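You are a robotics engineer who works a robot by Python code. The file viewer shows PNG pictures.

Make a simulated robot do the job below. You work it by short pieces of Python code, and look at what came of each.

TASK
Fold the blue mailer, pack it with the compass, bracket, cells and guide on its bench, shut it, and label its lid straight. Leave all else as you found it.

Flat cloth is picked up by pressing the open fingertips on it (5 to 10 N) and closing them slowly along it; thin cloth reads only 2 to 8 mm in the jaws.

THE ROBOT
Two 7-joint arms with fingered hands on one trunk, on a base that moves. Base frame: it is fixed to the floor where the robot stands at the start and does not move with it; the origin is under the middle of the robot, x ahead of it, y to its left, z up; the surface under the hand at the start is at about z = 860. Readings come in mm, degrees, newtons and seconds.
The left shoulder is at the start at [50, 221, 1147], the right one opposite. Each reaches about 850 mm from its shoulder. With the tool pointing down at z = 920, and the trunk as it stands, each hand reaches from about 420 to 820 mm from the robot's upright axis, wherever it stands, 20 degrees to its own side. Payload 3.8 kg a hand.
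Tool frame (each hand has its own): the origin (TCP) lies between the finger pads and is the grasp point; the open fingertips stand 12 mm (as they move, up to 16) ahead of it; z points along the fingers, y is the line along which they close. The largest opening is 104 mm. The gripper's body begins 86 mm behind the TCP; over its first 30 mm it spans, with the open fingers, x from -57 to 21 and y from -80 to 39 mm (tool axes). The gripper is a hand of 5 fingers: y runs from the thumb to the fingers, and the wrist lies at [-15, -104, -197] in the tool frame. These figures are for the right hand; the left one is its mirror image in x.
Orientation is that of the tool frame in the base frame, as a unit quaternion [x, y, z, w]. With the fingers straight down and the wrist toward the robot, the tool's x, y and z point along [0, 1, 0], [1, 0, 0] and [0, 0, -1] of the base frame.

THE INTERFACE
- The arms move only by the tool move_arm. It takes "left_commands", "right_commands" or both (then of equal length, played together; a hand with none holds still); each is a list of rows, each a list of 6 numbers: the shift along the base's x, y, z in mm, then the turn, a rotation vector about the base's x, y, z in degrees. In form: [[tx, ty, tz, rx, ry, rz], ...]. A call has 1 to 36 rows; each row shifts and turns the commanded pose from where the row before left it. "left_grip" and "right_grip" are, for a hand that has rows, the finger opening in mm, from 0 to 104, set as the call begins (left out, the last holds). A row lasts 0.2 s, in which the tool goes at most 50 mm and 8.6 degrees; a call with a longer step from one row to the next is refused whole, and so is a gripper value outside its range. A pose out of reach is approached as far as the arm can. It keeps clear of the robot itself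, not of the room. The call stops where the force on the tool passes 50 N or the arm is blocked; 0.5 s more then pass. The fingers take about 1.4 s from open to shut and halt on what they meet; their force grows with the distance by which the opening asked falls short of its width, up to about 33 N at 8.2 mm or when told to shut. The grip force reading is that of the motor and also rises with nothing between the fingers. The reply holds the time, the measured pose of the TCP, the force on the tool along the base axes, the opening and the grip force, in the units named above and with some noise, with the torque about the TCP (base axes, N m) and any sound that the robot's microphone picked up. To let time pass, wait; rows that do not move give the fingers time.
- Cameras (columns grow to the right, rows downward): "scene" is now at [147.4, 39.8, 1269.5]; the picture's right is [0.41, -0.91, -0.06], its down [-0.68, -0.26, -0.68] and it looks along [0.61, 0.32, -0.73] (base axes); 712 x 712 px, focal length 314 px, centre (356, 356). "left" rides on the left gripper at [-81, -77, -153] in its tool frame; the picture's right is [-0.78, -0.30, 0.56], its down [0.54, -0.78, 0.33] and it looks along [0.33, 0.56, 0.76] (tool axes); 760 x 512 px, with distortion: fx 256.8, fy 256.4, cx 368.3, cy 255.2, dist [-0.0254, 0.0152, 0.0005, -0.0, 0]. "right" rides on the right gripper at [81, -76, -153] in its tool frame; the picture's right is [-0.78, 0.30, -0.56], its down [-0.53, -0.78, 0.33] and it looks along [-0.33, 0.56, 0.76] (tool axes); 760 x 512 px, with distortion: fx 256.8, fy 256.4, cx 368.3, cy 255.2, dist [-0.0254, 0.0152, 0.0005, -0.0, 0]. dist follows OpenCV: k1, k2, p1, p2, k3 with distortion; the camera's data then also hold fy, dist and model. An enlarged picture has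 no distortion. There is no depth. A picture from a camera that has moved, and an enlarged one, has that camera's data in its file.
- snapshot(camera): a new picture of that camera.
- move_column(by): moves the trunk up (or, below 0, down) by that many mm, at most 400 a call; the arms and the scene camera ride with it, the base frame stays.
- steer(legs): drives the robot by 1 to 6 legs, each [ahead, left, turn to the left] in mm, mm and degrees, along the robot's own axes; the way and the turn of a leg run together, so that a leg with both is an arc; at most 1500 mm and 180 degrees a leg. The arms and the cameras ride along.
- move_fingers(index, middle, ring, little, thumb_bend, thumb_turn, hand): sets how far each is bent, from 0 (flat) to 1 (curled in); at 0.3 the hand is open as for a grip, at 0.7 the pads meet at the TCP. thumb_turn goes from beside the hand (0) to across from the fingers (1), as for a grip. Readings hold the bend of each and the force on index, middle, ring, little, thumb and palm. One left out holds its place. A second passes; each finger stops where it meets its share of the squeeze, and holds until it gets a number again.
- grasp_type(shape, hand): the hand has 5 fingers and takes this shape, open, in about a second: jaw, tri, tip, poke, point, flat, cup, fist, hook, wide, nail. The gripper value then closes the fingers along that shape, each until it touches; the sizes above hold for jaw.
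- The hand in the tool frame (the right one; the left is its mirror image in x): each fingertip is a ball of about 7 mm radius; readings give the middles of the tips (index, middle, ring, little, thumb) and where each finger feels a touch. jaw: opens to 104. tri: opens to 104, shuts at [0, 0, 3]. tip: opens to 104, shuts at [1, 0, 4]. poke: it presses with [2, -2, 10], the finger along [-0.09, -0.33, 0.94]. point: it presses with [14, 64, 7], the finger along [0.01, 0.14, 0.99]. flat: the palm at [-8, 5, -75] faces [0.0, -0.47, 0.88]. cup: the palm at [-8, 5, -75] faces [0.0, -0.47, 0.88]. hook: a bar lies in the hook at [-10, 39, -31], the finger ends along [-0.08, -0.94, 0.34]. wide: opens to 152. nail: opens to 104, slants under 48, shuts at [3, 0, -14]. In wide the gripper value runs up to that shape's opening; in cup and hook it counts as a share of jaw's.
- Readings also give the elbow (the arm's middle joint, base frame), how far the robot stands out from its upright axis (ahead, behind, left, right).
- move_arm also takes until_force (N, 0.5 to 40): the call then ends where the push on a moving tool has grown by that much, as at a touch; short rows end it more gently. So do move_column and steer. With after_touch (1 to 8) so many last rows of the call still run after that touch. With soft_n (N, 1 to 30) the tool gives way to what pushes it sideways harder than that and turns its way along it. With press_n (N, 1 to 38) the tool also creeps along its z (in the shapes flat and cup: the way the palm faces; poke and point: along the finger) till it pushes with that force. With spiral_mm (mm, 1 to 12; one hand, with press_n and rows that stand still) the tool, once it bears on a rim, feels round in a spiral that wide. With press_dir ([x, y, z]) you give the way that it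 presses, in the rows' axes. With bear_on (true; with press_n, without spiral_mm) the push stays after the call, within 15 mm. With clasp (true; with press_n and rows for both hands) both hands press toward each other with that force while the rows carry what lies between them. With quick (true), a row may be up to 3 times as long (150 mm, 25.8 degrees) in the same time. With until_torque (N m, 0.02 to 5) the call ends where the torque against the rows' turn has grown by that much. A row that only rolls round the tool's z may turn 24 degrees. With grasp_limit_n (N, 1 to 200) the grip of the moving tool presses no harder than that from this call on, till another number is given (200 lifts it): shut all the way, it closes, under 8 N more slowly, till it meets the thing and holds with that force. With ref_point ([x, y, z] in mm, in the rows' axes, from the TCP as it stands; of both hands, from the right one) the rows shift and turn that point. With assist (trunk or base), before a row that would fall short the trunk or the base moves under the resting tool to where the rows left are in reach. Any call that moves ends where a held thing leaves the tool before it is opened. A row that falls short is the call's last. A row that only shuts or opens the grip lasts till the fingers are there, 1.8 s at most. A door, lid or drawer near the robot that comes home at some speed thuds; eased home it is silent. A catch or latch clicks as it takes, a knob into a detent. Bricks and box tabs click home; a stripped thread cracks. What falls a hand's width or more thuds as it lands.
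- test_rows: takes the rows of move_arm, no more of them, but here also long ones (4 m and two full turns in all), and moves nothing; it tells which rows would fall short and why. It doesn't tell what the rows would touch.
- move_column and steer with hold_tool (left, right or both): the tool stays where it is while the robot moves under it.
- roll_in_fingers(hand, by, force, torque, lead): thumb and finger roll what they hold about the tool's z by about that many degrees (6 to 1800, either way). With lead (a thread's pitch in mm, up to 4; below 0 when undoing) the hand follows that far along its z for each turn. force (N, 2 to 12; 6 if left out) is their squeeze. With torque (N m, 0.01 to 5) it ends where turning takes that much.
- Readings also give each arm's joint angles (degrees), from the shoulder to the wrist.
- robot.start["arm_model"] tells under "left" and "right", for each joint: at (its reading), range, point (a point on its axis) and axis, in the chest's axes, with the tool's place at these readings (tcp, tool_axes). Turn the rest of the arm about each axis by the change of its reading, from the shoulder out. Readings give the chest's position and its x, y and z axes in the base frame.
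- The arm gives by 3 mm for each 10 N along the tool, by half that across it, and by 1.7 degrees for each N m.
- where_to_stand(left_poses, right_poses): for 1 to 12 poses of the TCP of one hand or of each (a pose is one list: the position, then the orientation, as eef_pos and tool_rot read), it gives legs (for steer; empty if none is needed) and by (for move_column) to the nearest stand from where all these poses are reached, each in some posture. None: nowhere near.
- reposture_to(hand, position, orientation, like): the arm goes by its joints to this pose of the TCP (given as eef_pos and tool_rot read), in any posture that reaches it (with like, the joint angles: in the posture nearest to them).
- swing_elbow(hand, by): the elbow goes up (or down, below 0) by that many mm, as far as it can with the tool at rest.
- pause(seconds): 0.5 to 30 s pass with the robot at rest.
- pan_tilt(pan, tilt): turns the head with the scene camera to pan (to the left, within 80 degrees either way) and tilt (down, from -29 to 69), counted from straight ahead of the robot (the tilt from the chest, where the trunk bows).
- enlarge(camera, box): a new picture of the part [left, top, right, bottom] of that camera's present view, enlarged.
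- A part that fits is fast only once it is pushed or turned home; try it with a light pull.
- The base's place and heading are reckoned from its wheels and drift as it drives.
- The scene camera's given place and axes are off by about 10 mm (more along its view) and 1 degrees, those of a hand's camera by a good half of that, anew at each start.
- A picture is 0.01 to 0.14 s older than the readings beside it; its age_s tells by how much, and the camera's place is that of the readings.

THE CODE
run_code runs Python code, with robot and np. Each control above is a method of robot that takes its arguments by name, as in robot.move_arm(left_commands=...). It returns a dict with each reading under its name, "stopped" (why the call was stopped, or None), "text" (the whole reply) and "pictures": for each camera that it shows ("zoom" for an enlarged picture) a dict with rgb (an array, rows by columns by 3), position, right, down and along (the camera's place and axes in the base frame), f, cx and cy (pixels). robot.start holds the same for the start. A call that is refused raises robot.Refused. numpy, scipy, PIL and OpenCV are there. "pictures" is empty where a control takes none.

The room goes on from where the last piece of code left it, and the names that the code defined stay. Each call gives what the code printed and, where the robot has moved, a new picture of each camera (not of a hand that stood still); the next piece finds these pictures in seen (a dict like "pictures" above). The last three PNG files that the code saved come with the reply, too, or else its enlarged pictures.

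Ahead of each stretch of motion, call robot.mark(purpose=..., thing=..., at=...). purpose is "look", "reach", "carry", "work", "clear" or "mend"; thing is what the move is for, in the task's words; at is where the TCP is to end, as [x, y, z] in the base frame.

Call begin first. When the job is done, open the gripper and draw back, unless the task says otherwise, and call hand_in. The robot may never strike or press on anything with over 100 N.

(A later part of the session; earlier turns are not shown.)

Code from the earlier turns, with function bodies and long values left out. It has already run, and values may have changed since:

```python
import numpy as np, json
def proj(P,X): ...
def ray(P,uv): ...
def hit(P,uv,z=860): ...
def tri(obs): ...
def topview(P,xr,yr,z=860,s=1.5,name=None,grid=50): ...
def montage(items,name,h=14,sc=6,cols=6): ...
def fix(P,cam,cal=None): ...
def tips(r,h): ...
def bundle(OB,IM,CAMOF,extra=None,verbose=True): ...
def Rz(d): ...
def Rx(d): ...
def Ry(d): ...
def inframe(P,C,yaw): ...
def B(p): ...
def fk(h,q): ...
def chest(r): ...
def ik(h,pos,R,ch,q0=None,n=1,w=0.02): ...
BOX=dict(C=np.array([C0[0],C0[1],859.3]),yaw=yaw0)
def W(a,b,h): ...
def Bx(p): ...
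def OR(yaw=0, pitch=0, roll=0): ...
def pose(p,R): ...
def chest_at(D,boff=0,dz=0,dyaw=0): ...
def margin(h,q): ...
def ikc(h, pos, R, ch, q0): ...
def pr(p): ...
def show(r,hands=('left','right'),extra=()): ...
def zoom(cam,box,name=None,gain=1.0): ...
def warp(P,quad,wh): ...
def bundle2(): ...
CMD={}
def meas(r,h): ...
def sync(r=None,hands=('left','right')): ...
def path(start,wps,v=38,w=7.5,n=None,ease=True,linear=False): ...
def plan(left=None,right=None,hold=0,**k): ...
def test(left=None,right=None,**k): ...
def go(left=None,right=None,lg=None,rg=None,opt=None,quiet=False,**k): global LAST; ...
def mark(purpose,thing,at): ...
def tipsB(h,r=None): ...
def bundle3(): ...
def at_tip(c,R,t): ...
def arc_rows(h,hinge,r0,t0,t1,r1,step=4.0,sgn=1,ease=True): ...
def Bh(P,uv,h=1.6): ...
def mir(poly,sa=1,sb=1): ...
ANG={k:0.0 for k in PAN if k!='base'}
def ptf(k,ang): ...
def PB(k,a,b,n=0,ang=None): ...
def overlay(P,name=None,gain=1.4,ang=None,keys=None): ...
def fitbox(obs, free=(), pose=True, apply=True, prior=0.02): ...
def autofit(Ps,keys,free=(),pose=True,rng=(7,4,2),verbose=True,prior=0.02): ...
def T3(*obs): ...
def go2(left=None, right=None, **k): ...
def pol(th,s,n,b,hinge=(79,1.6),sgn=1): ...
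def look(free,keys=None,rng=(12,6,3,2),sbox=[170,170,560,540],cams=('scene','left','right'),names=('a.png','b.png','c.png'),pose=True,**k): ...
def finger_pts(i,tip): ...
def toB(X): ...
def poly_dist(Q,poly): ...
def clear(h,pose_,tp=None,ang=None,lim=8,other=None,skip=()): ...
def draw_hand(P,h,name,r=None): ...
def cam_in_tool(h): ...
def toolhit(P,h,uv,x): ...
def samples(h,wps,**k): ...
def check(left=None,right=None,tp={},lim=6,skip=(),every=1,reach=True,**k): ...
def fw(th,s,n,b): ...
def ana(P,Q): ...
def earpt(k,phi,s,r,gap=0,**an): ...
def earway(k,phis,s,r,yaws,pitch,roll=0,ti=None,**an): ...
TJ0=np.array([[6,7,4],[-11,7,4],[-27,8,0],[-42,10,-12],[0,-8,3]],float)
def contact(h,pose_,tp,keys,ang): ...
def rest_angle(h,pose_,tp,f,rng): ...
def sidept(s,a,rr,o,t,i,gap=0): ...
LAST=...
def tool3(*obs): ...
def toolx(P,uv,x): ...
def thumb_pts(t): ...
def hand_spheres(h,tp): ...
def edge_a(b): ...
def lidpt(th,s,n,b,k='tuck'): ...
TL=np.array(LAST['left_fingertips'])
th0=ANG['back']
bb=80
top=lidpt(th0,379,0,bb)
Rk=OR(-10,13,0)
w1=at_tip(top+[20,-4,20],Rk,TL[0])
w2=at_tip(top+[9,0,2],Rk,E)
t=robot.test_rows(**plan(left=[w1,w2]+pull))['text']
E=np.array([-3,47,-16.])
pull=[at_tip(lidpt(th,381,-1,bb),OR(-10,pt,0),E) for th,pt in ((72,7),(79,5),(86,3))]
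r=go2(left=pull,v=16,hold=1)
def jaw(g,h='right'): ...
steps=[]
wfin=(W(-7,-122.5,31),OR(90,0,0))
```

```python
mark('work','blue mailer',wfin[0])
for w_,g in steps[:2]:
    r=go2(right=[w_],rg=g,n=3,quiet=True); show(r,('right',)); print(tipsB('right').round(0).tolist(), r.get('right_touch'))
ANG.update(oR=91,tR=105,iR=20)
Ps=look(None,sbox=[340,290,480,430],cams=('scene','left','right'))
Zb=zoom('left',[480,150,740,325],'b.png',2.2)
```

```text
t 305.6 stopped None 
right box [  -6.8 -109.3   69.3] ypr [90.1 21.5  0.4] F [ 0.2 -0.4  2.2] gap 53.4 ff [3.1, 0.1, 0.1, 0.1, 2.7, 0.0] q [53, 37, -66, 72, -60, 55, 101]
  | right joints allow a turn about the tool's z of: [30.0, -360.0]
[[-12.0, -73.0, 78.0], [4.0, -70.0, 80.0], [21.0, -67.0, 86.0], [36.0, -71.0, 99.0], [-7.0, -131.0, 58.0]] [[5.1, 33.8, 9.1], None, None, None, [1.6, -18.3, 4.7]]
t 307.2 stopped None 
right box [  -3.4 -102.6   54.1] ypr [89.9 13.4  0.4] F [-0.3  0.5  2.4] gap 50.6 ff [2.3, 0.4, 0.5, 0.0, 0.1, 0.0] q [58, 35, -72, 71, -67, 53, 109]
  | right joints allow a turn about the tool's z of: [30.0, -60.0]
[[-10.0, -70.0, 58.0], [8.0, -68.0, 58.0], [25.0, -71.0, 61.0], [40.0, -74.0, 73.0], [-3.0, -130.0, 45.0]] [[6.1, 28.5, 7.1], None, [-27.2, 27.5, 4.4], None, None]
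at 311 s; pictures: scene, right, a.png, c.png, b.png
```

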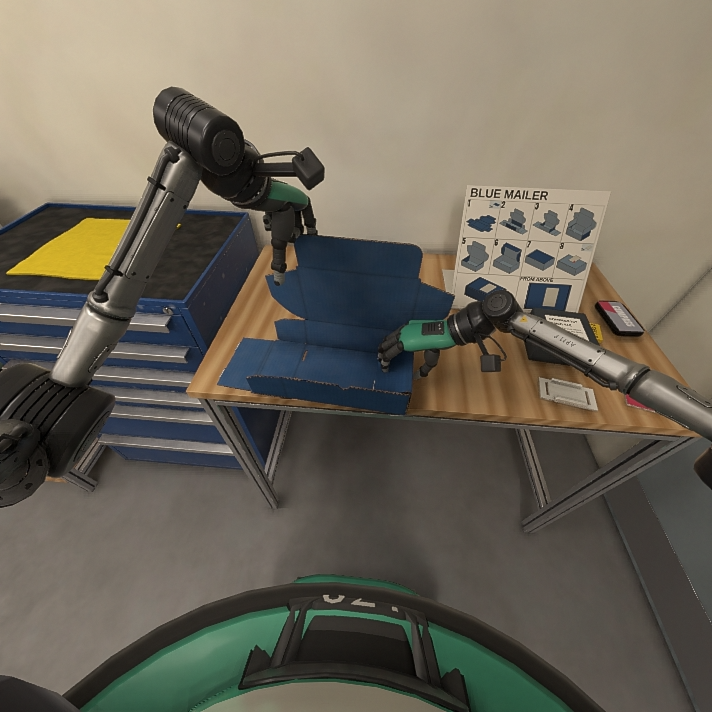

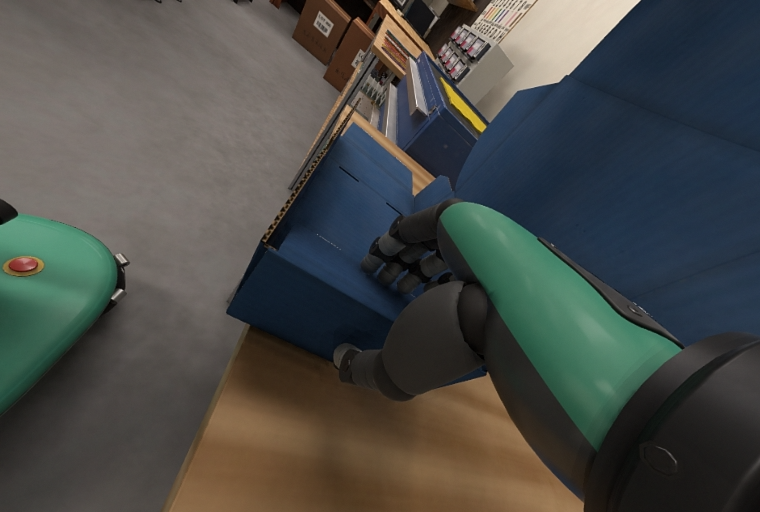

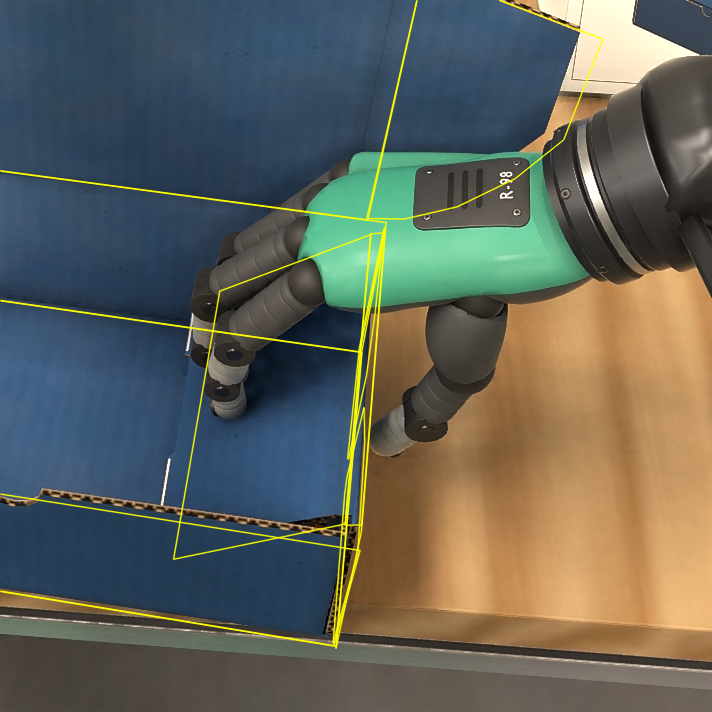

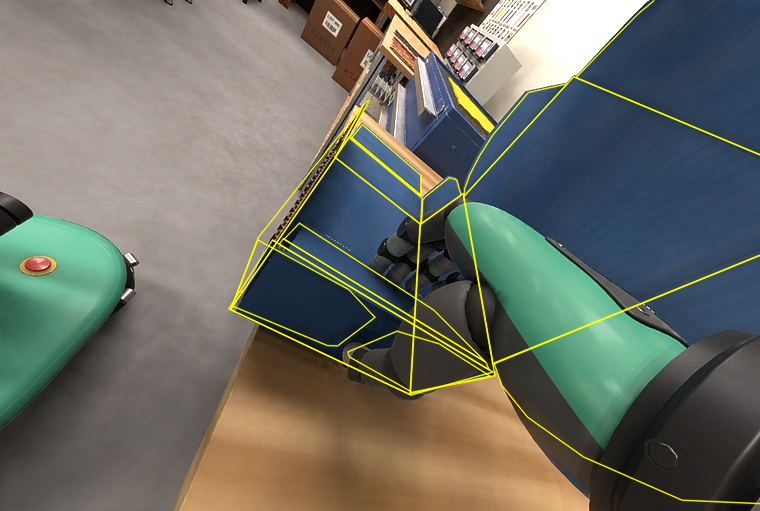

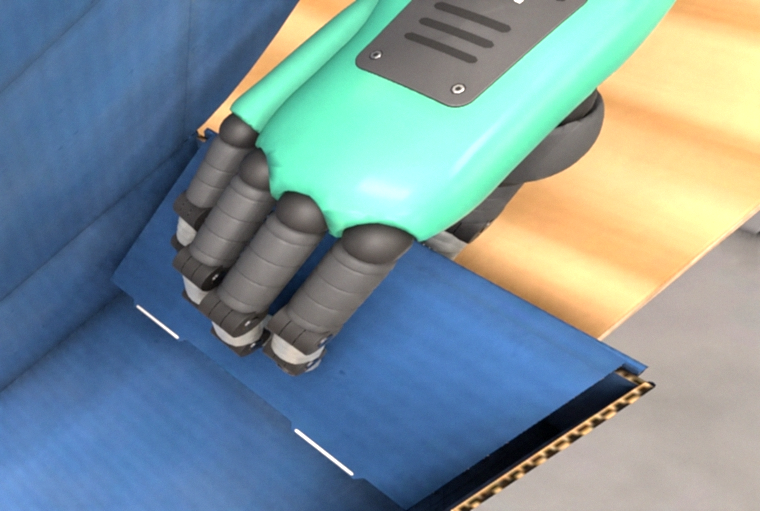

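```python
ANG.update(oR=90,tR=100,iR=18)
autofit(Ps,['base','back','lid','tuck','wL','wR','eBL','iL','oL','oR','front','eFL'],free=['back','lid','tuck','front'],rng=(16,10,5,3,2),pose=True)
for P,n in zip(Ps,'abc'): overlay(P,n+'.png')
print(tipsB('right').round(1), Bx(CMD['right'][0]), tipsB('left').round(1)[0], LAST['left_finger forces'])
```

```text
shift [1.1 5.4] dyaw 1.17 {'back': 87.4, 'lid': 11.8, 'tuck': -1.9, 'front': 88.0} n [86, 252, 122] med 0.8
[[ -12.2  -74.8   58. ]
 [   5.   -73.    58.1]
 [  22.2  -77.3   61. ]
 [  36.8  -80.1   72.8]
 [  -6.7 -135.1   44.5]] [ -10.31 -108.6    55.28] [ 65.4  76.  283.1] [0.0, 0.0, 0.0, 0.0, 0.0, 0.0]
at 311 s; pictures: a.png, b.png, c.png
```

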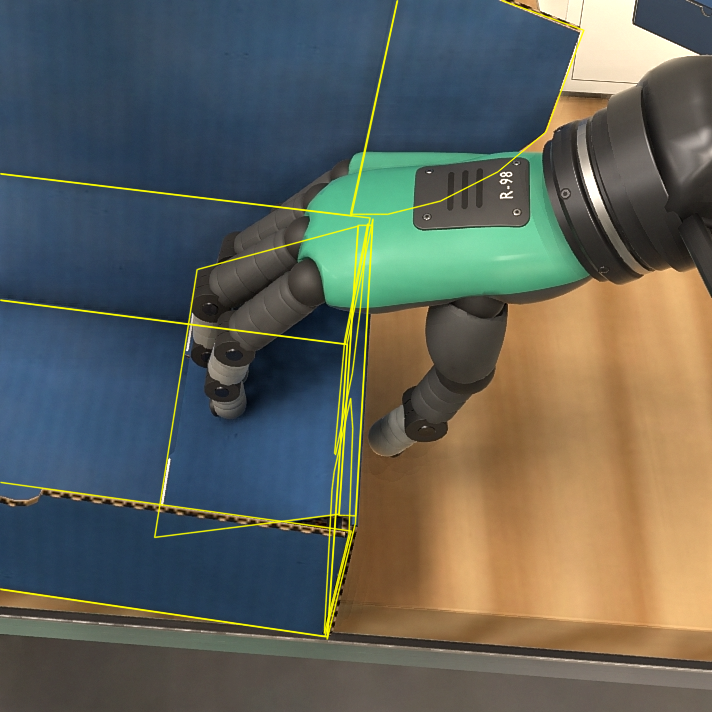

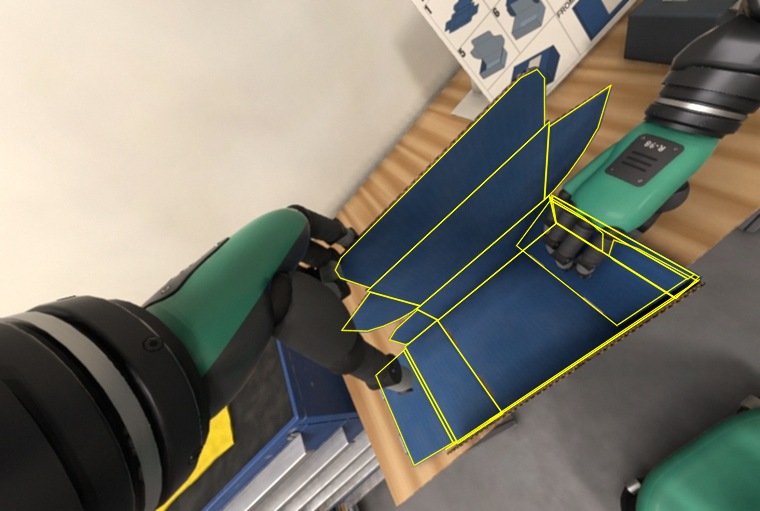

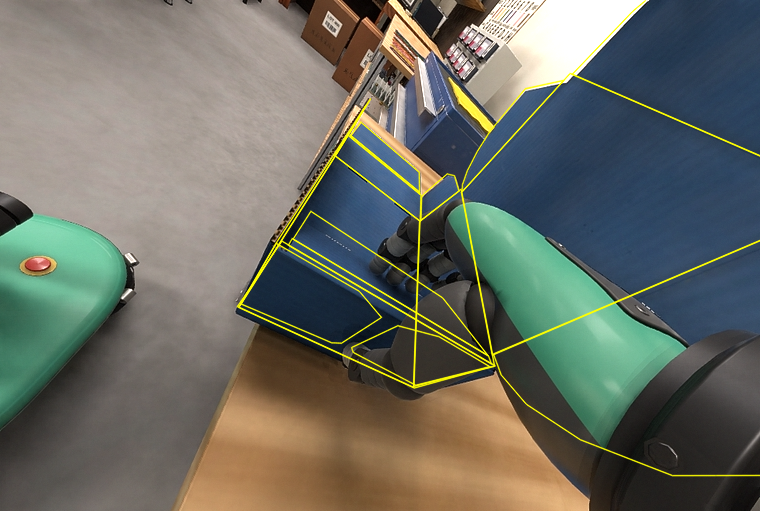

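```python
tp=jaw(32); w3=at_tip(sidept('R',4,51,90.5,108,42),OR(90,6,0),tp[1]); print(np.round(toB(w3[0]+tp@w3[1].T)).tolist())
wfin=(W(-7,-122.5,31),OR(90,0,0))
mark('work','blue mailer',wfin[0])
r=go2(right=[w3],rg=34,n=3,quiet=True); show(r,('right',)); print(tipsB('right').round(0).tolist(), r.get('right_touch'))
r=go2(right=[wfin],rg=0,n=3,hold=3,opt=dict(grasp_limit_n=28)); print(tipsB('right').round(0).tolist(), r.get('right_touch'), r['right_grasp_force'])
Za=zoom('scene',[360,320,450,420],'a.png',1.9)
Zb=zoom('left',[480,150,740,325],'b.png',2.4)
Zc=zoom('right',[200,150,500,400],'c.png',1.9)
```

```text
[[-13.0, -85.0, 39.0], [4.0, -85.0, 39.0], [20.0, -84.0, 43.0], [35.0, -85.0, 57.0], [-7.0, -132.0, 36.0]]
t 313.1 stopped None 
right box [  -5.5 -112.    40. ] ypr [90.   5.3  0.3] F [-0.6 -0.3  2.2] gap 45.0 ff [1.7, 0.3, 0.5, 0.0, 2.4, 0.0] q [62, 32, -76, 70, -74, 55, 114]
  | right joints allow a turn about the tool's z of: [30.0, -50.0]
[[-12.0, -81.0, 39.0], [5.0, -80.0, 39.0], [23.0, -83.0, 43.0], [38.0, -83.0, 56.0], [-6.0, -137.0, 35.0]] [[6.1, 27.3, 6.8], [-11.5, 26.9, 7.4], [-27.3, 24.3, 4.3], None, [-0.1, -19.2, 3.7]]
t 315.3 stopped None 
left box [  9.2  87.8 282.5] ypr [-11.3   3.2   0. ] F [-0.3  0.2  0. ] gap 91.1 ff [0.0, 0.0, 0.1, 0.0, 0.0, 0.1] q [49, 26, -26, 106, 36, -95, 20]
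right box [  -6.  -118.8   33.7] ypr [89.9  0.1  0.1] F [0.7 3.2 9.8] gap 28.4 ff [12.6, 4.6, 1.8, 0.1, 13.6, 0.1] q [64, 32, -80, 70, -78, 56, 119]
  | right joints allow a turn about the tool's z of: [30.0, -50.0]
[[-12.0, -97.0, 30.0], [5.0, -96.0, 31.0], [22.0, -97.0, 33.0], [37.0, -97.0, 45.0], [-7.0, -130.0, 33.0]] [[6.0, 17.9, 5.4], [-11.2, 18.8, 4.1], [-28.0, 17.8, 1.8], None, [0.4, -6.7, 0.8]] 24.1
at 318 s; pictures: scene, right, a.png, b.png, c.png
```

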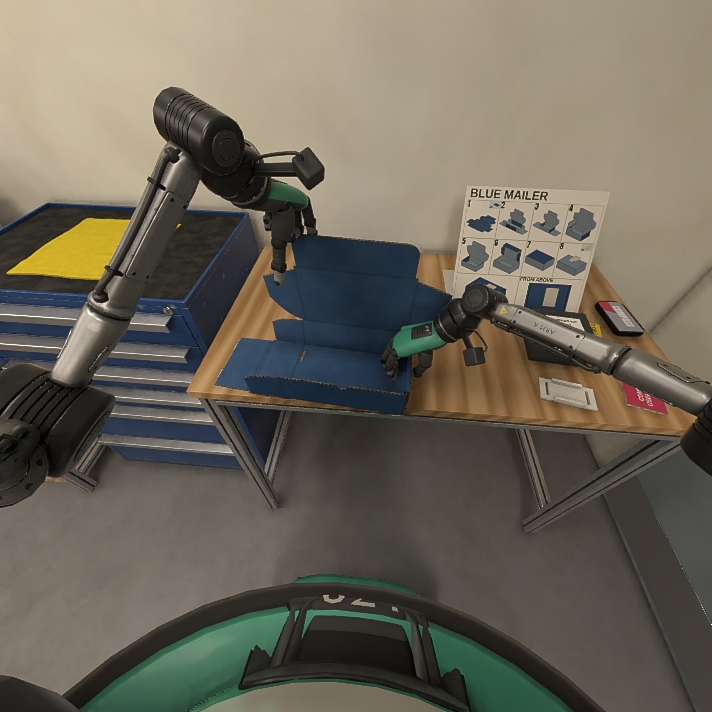

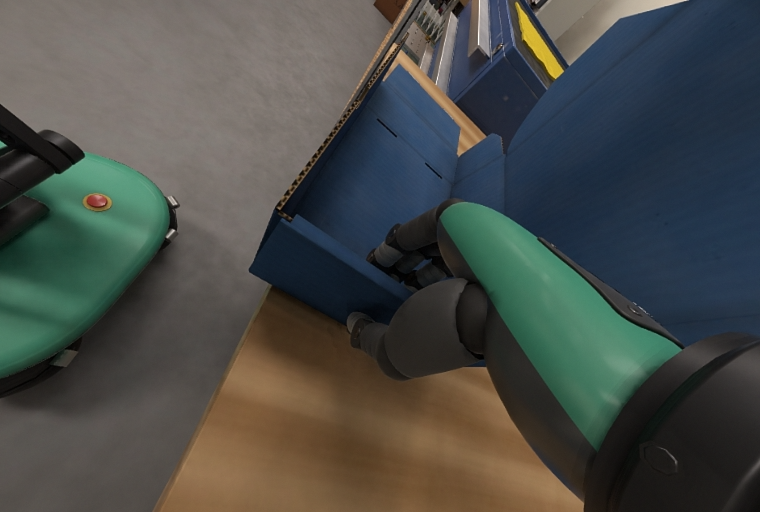

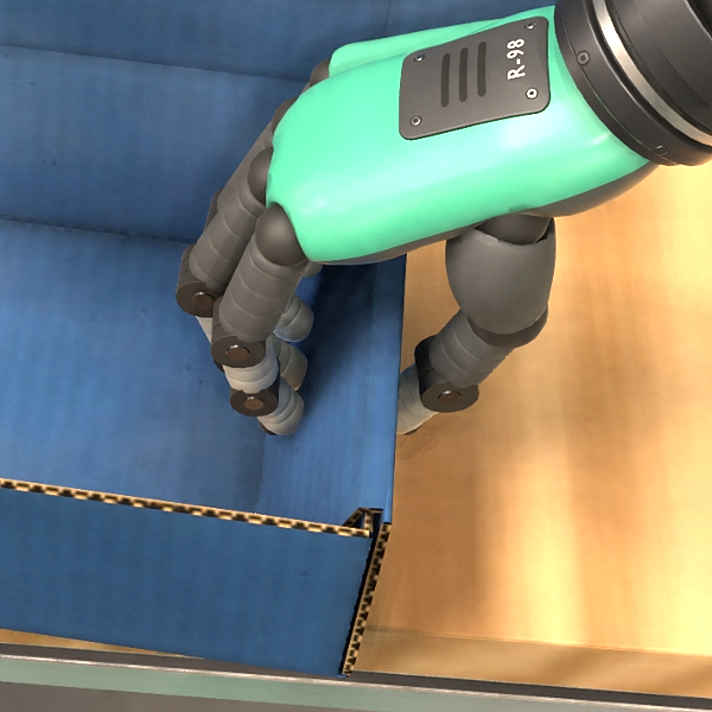

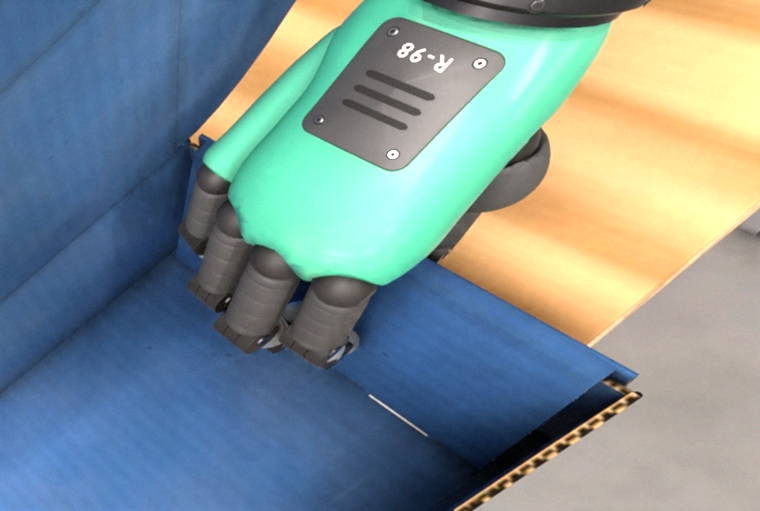

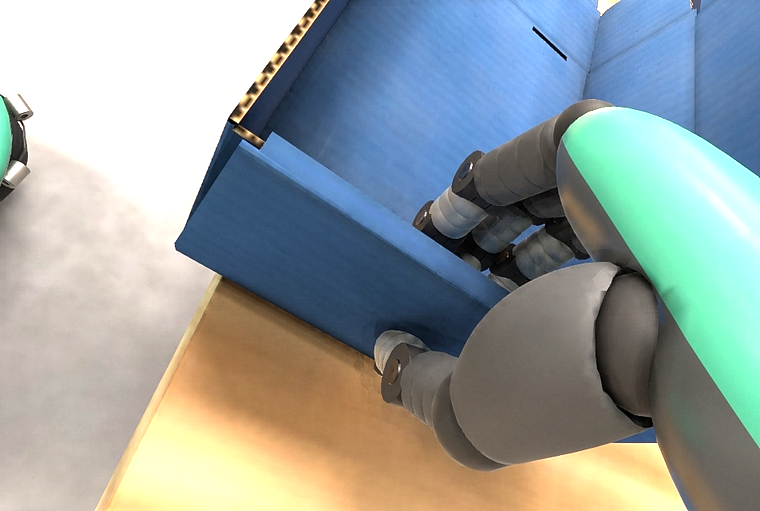

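```python
w_=(W(-7,-119,35),OR(90,8,0))
mark('work','blue mailer',w_[0])
r=go2(right=[w_],rg=0,n=3,hold=3,opt=dict(grasp_limit_n=200)); print(tipsB('right').round(0).tolist(), r.get('right_touch'), r['right_grasp_force'])
Za=zoom('scene',[360,320,450,420],'a.png',1.9)
Zb=zoom('left',[480,150,740,325],'b.png',2.4)
Zc=zoom('right',[200,150,500,400],'c.png',1.9)
```

```text
t 320.6 stopped None 
left box [  9.2  86.9 282.3] ypr [-11.3   3.1  -0. ] F [-0.  -0.3  0. ] gap 91.1 ff [0.2, 0.1, 0.1, 0.0, 0.0, 0.0] q [49, 26, -26, 106, 36, -95, 20]
right box [  -5.3 -119.    33.8] ypr [90.2  7.1  0.3] F [ 0.7 -1.3  2.6] gap 14.0 ff [16.0, 6.0, 1.7, 1.5, 25.2, 0.1] q [60, 33, -75, 69, -71, 55, 110]
  | right joints allow a turn about the tool's z of: [30.0, -50.0]
[[-13.0, -106.0, 32.0], [5.0, -105.0, 34.0], [21.0, -105.0, 37.0], [38.0, -106.0, 49.0], [-7.0, -124.0, 32.0]] [[8.3, 9.4, 2.3], [-10.3, 7.8, 1.4], [-27.5, 8.3, -2.2], [-43.0, 9.8, -12.6], [1.8, -0.9, 0.8]] 32.3
at 323 s; pictures: scene, right, a.png, b.png, c.png
```

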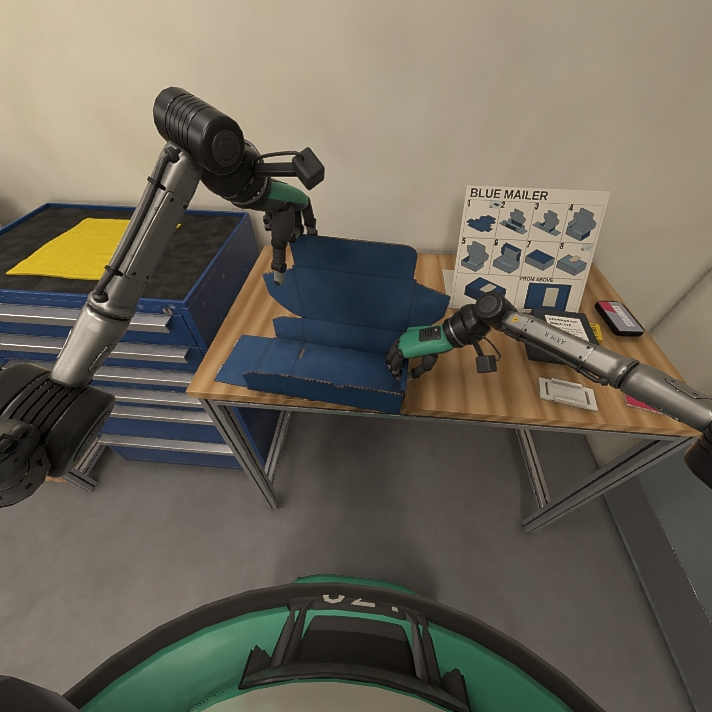

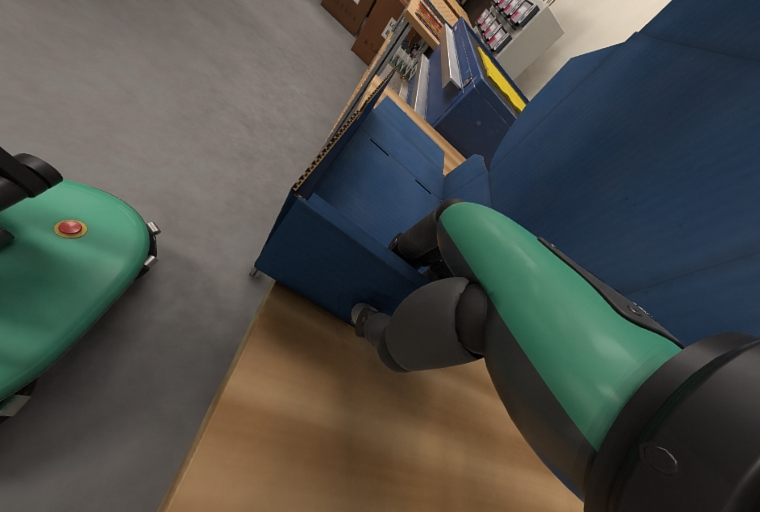

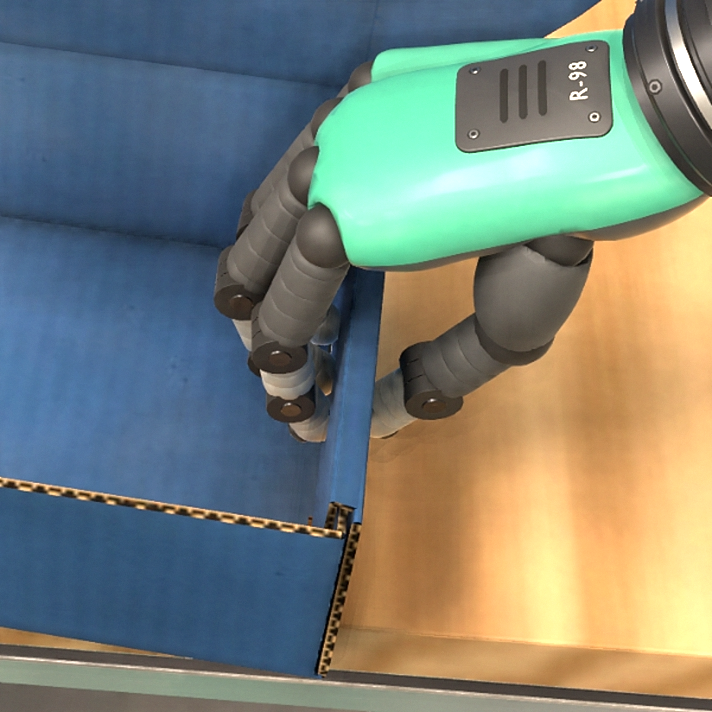

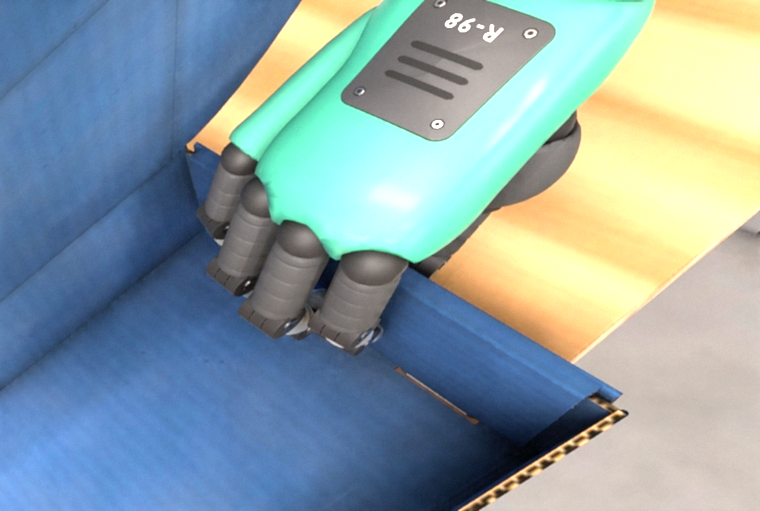

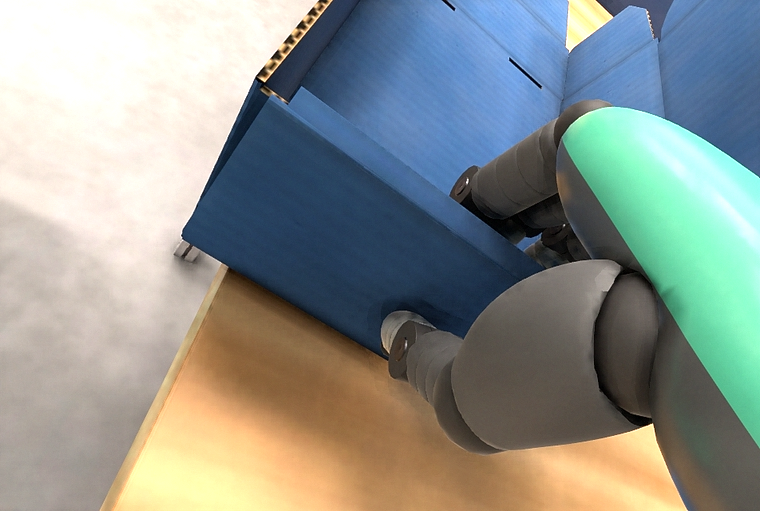

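```python
print(LAST['text'])
Zb=zoom('left',[595,250,665,310],'a.png',3.0)
Zb2=zoom('left',[640,255,710,315],'b.png',2.6)
Za=zoom('scene',[385,375,425,420],'c.png',2.2)
```

```text
clock: 320.6
left_eef_pos: [519.6, 380.3, 1142.3]
left_tool_rot: [0.853, 0.521, 0.014, 0.023]
left_ft_force: [-0.1, -0.3, 0.0]
left_mean force: [0.39, 0.23, 0.1]
left_moment: [0.0, 0.0, 0.02]
left_finger_gap: 91.1
left_grasp_force: 0.1
left_shape: nail
left_bend: [0.31, 0.93, 0.95, 0.96, 0.35, 0.97]
left_finger forces: [0.2, 0.1, 0.1, 0.0, 0.0, 0.0]
left_fingertips: [[-0.4, 57.6, 2.3], [9.2, -3.9, -46.4], [25.2, -7.0, -55.3], [37.5, -8.1, -61.5], [0.3, -58.8, 0.7]]
left_joint angles: [48.8, 25.7, -26.5, 105.9, 35.5, -95.4, 20.3]
left_elbow: [258.7, 641.3, 1126.4]
right_eef_pos: [449.3, 186.2, 893.8]
right_tool_rot: [0.136, 0.989, 0.062, 0.006]
right_ft_force: [0.3, -1.4, 2.6]
right_mean force: [0.05, 0.08, 1.03]
right_moment: [-0.04, -0.02, 0.02]
right_finger_gap: 14.0
right_grasp_force: 32.3
right_shape: jaw
right_bend: [0.67, 0.67, 0.66, 0.67, 0.67, 1.0]
right_finger forces: [16.0, 6.0, 1.7, 1.5, 25.2, 0.1]
right_fingertips: [[7.3, 12.5, 3.7], [-10.2, 13.6, 1.8], [-26.7, 14.4, -1.8], [-43.1, 14.8, -13.2], [1.5, -5.6, 0.8]]
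right_touch: [[8.3, 9.4, 2.3], [-10.3, 7.8, 1.4], [-27.5, 8.3, -2.2], [-43.0, 9.8, -12.6], [1.8, -0.9, 0.8]]
right_joint angles: [59.8, 33.4, -75.2, 68.8, -71.3, 54.9, 110.5]
right_elbow: [128.8, -39.8, 1158.0]
right joints allow a turn about the tool's z of: [30.0, -50.0]
trunk travel left (down, up): [-360.0, 97.0]
robot x, y, heading: [-38.3, 356.9, -11.8]
stands out: [608.0, 382.0, 410.0, 432.0]
chest position: [-59.4, 366.0, 1289.7]
chest axes: [[0.9782, -0.206, -0.0263], [0.2061, 0.9785, 0.0], [0.0257, -0.0054, 0.9997]]
head pan, tilt: [5.0, 46.1]
at 327 s; pictures: a.png, b.png, c.png
```

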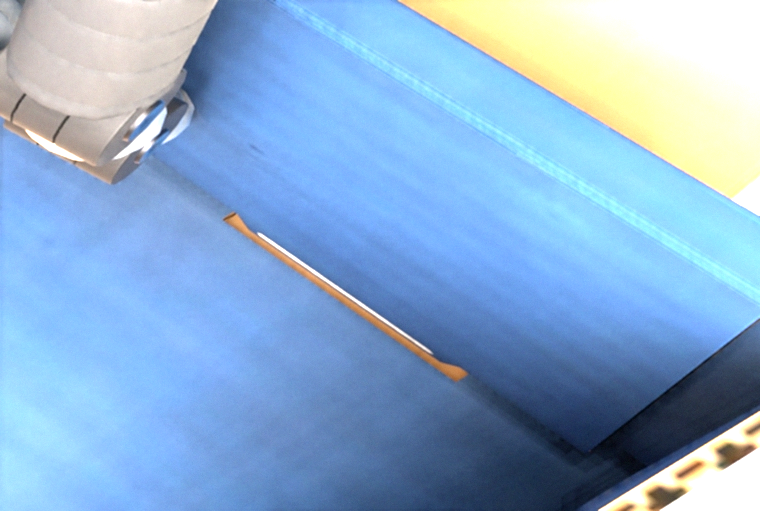

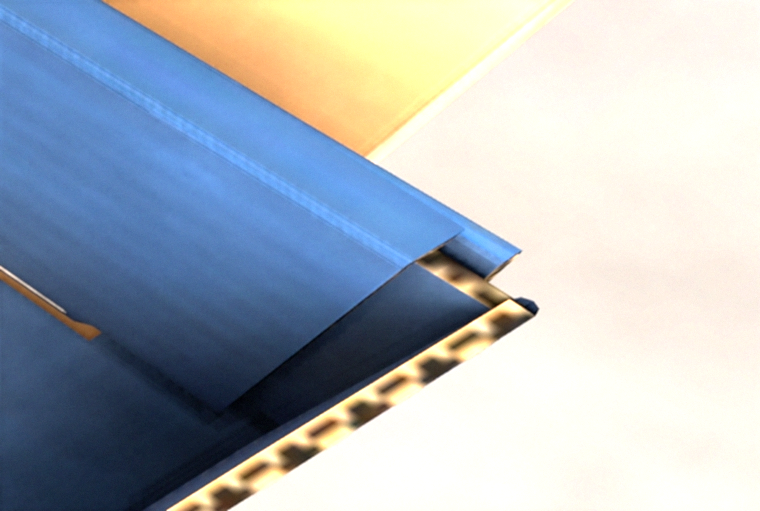

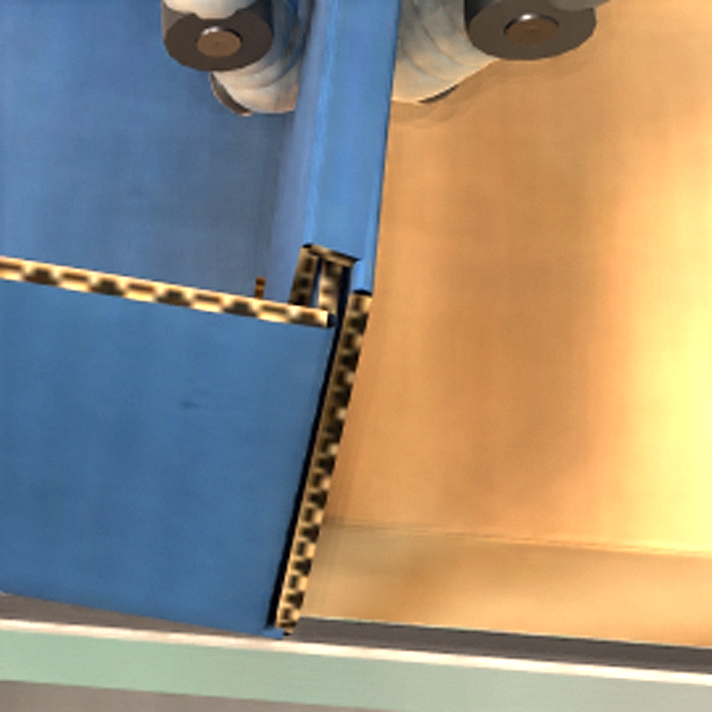

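```python
w_=(CMD['right'][0]-[0,0,2],OR(90,-2,0))
mark('work','blue mailer',w_[0])
r=go2(right=[w_],n=3,hold=4,opt=dict(press_n=18,press_dir=[0,0,-1])); print(tipsB('right').round(0).tolist(), r.get('right_touch'), r['right_grasp_force'])
print([k for k in r.keys()])
Zb=zoom('left',[595,250,665,310],'a.png',3.0)
Za=zoom('scene',[385,375,425,420],'c.png',2.2)
```

```text
t 329.3 stopped None 
left box [  7.2  87.2 282.6] ypr [-11.3   3.3  -0. ] F [-0.7 -0.1  0.4] gap 90.2 ff [0.1, 0.0, 0.1, 0.1, 0.0, 0.1] q [49, 26, -26, 106, 36, -95, 20]
right box [  -5.3 -119.3   33.5] ypr [90.1 -2.3  0.3] F [-0.8 -3.  16. ] gap 12.4 ff [18.0, 7.0, 2.7, 0.1, 31.1, 0.0] q [65, 31, -81, 69, -79, 57, 120]
  | right joints allow a turn about the tool's z of: [30.0, -40.0]
  | heard: click, click
[[-13.0, -107.0, 29.0], [6.0, -107.0, 31.0], [21.0, -106.0, 35.0], [38.0, -106.0, 45.0], [-7.0, -124.0, 32.0]] [[8.7, 9.2, 3.6], [-10.6, 8.2, 1.9], [-27.4, 7.8, -1.7], None, [2.0, -1.2, 0.2]] 33.2
['stopped', 'text', 'clock', 'left_eef_pos', 'left_tool_rot', 'left_ft_force', 'left_mean force', 'left_moment', 'left_finger_gap', 'left_grasp_force', 'left_shape', 'left_bend', 'left_finger forces', 'left_fingertips', 'left_joint angles', 'left_elbow', 'right_eef_pos', 'right_tool_rot', 'right_ft_force', 'right_mean force', 'right_moment', 'right_finger_gap', 'right_grasp_force', 'right_shape', 'right_bend', 'right_finger forces', 'right_fingertips', 'right_touch', 'right_joint angles', 'right_elbow', "right joints allow a turn about the tool's z of", 'trunk travel left (down, up)', 'robot x, y, heading', 'stands out', 'chest position', 'chest axes', 'head pan, tilt', 'heard', 'pictures']
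at 331 s; pictures: scene, right, a.png, c.png
```

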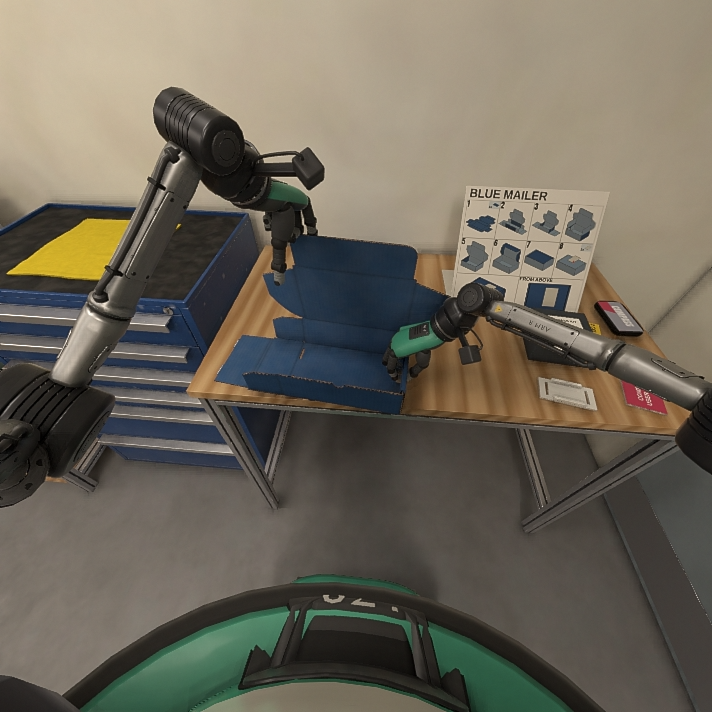

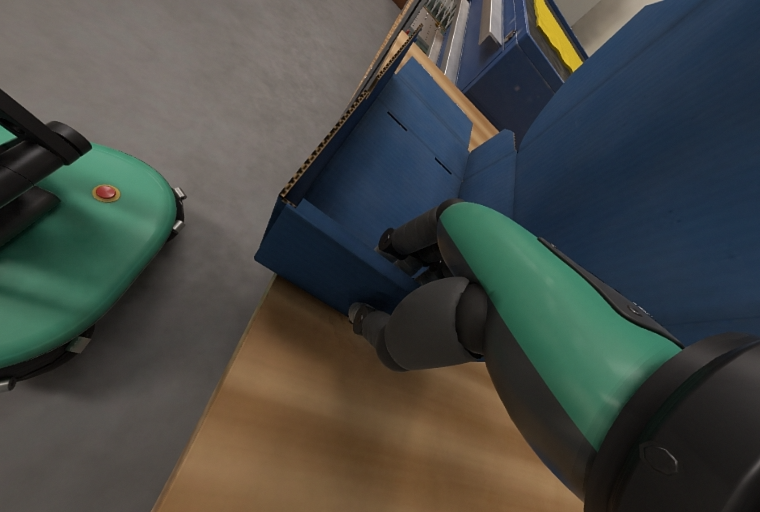

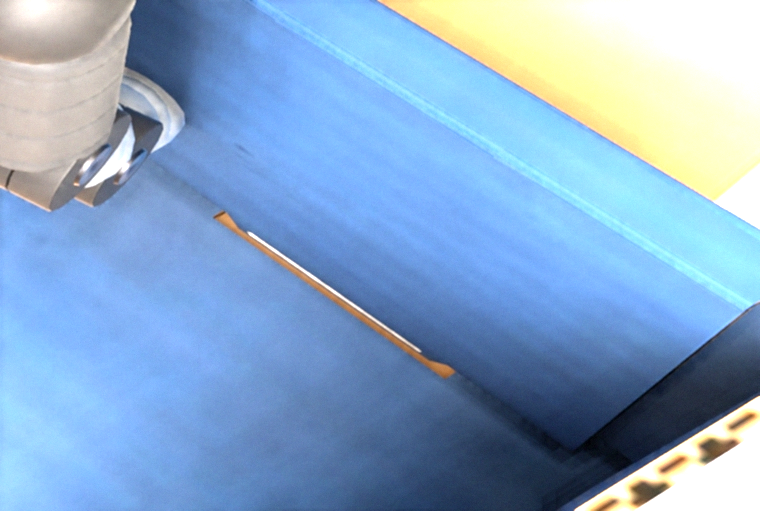

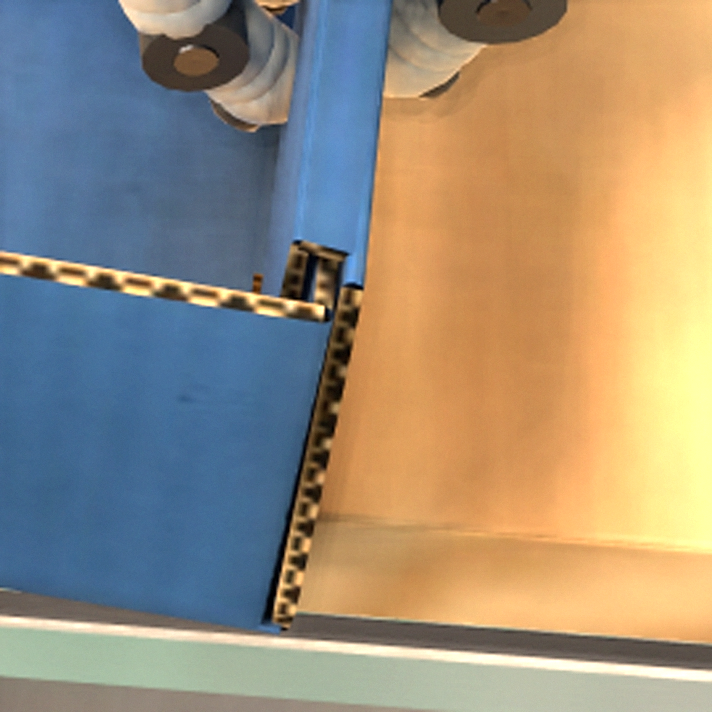

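```python
ANG.update(oR=90,tR=90,iR=90,eFR=90,eBR=90,front=87)
BOX['C']=W(0,7,0)
Ps=look(['back','lid','tuck','front'],keys=['base','back','lid','tuck','wL','wR','eBL','iL','oL','oR','front','eFL'],sbox=[200,200,480,480],rng=(12,8,5,3,2),names=('a.png',None,None))
Zs=zoom('scene',[120,190,300,370],'b.png',1.5); Zr=zoom('right',[400,0,620,148],'c.png',1.6)
print(BOX,edge_a([-124,0,260]),tipsB('right').round(1))
```

```text
shift [3.3 0.2] dyaw -1.29 {'back': 87.8, 'lid': 12.3, 'tuck': -2.6, 'front': 86.6} n [265, 247, 96] med 0.76
{'C': array([492.11, 305.3 , 860.  ]), 'yaw': -17.172503376430853} [ -62.89  -75.62 -102.32] [[ -13.4 -114.6   29.3]
 [   5.4 -113.9   31.2]
 [  20.3 -112.5   34.9]
 [  37.2 -112.6   44.7]
 [  -7.4 -131.8   32.2]]
at 337 s; pictures: a.png, b.png, c.png
```

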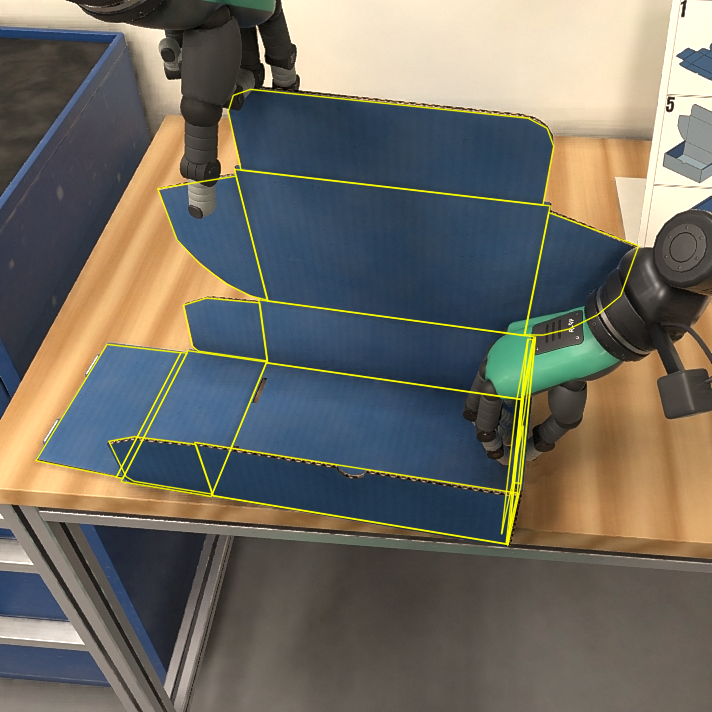

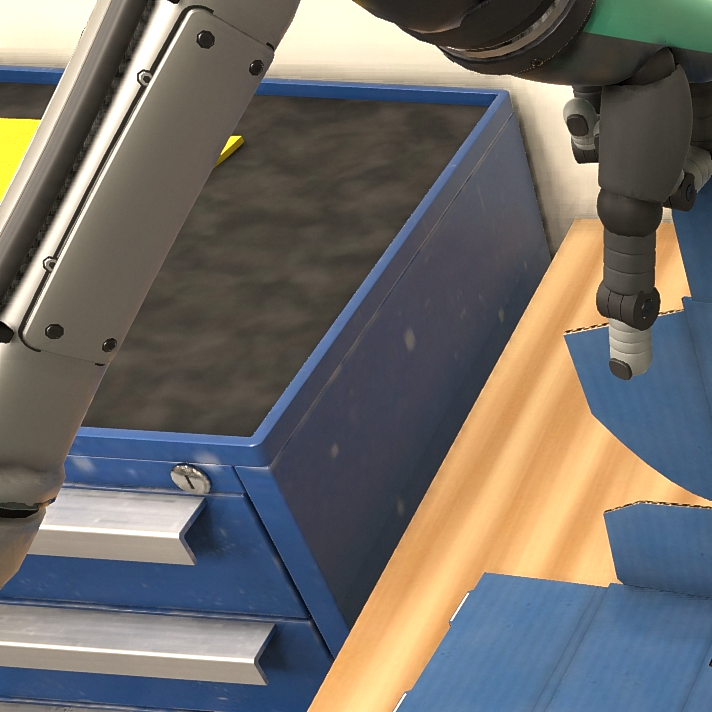

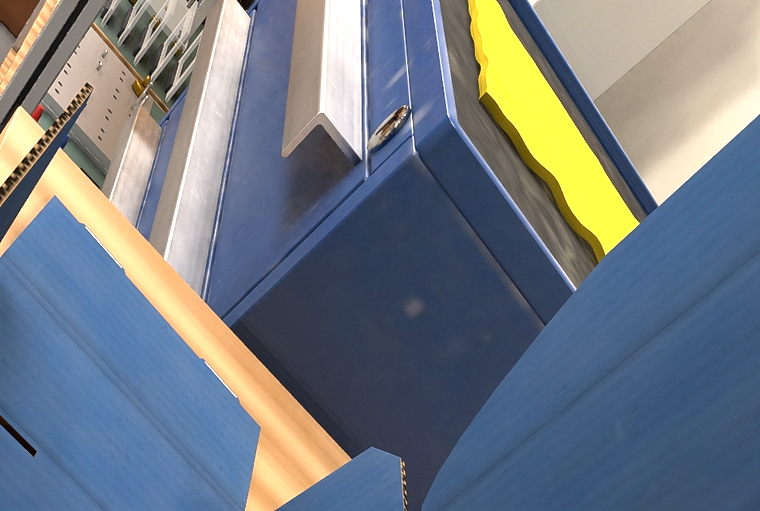

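```python
c1=T3((Zs,(261,445)),(Zr,(452,122))); c2=T3((Zs,(194,563)),(Zr,(283,155)))
print(c1,c2, Bh(Zs,(508,91),c1[0][2]))
CAB=[W(*c1[0]),W(*Bh(Zs,(508,91),c1[0][2]))]
S=robot.snapshot(camera='scene')['pictures']['scene']; S['cam']='scene'
for nm,uv in (('bench FL',(187,392)),('stand',(444,270)),('stand2',(447,311)),('disp',(527,359)),('bracket',(540,398))): print(nm,Bh(S,uv,0))
print(Bx(LAST['chest position']), LAST['robot x, y, heading'])
```

```text
(array([ 51.5, 379.1, 108.2]), array([0.6, 0.6])) (array([ 12.6, 426.9,  43. ]), array([0.3, 0.3])) [504.7 426.8 108.2]
bench FL [-109.7  328.3    0. ]
stand [ 474.9 -214.6    0. ]
stand2 [ 272.4 -222.2    0. ]
disp [ 130.4 -408.2    0. ]
bracket [  18.7 -416.     0. ]
[-547.22 -104.95  429.7 ] [-38.4, 356.9, -11.8]
at 339 s; pictures: none, as the robot has not moved
```

```python
TL=np.array(LAST['left_fingertips']); print(tipsB('left').round(1))
lw=[at_tip((40,74,279),OR(-10,5,0),TL[4]),at_tip((128,72,277),OR(-10,9,0),TL[4])]
check(left=lw,tp={'left':TL},skip=('tuck',),v=30)
mark('work','blue mailer',lw[-1][0])
r=go2(left=lw,v=28,hold=1); print(tipsB('left').round(1), r.get('left_touch'))
ANG.update(back=83,lid=-4)
Ps=look(['back','lid','tuck'],keys=['base','back','lid','tuck','wL','wR','eBL','iL','oL','oR','front','eFL'],sbox=[200,170,510,480],rng=(16,10,5,3,2))
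```

```text
[[ 58.9  69.6 283.7]
 [ -2.7  90.2 328.7]
 [ -3.5 106.6 337.4]
 [ -2.8 119.  343.5]
 [-55.5  90.5 278.5]]
7 rows: every row is in reach
t 345.1 stopped None 
left box [183.1  62.5 290.1] ypr [-9.9  9.   0. ] F [-0.8  0.1  0.6] gap 87.6 ff [0.1, 0.1, 0.1, 0.0, 0.8, 0.1] q [72, 8, -31, 53, 31, -69, 6]
right box [  -4.9 -126.9   32.5] ypr [91.4 -2.3  0.1] F [-1.1 -1.5 14.9] gap 13.2 ff [16.5, 8.7, 2.2, 0.4, 29.7, 0.1] q [65, 31, -81, 69, -79, 57, 120]
  | left joints allow a turn about the tool's z of: [30.0, -60.0]
[[239.4  52.3 296.9]
 [173.7  73.5 335.3]
 [172.1  90.  343.6]
 [172.2 102.5 349.6]
 [129.9  71.4 280.2]] [None, None, None, None, [1.1, -48.7, 5.4]]
shift [1.1 0.4] dyaw -1.04 {'back': 85.5, 'lid': -9.1, 'tuck': -3.7} n [272, 88, 108] med 0.76
at 347 s; pictures: scene, left, a.png, b.png, c.png
```

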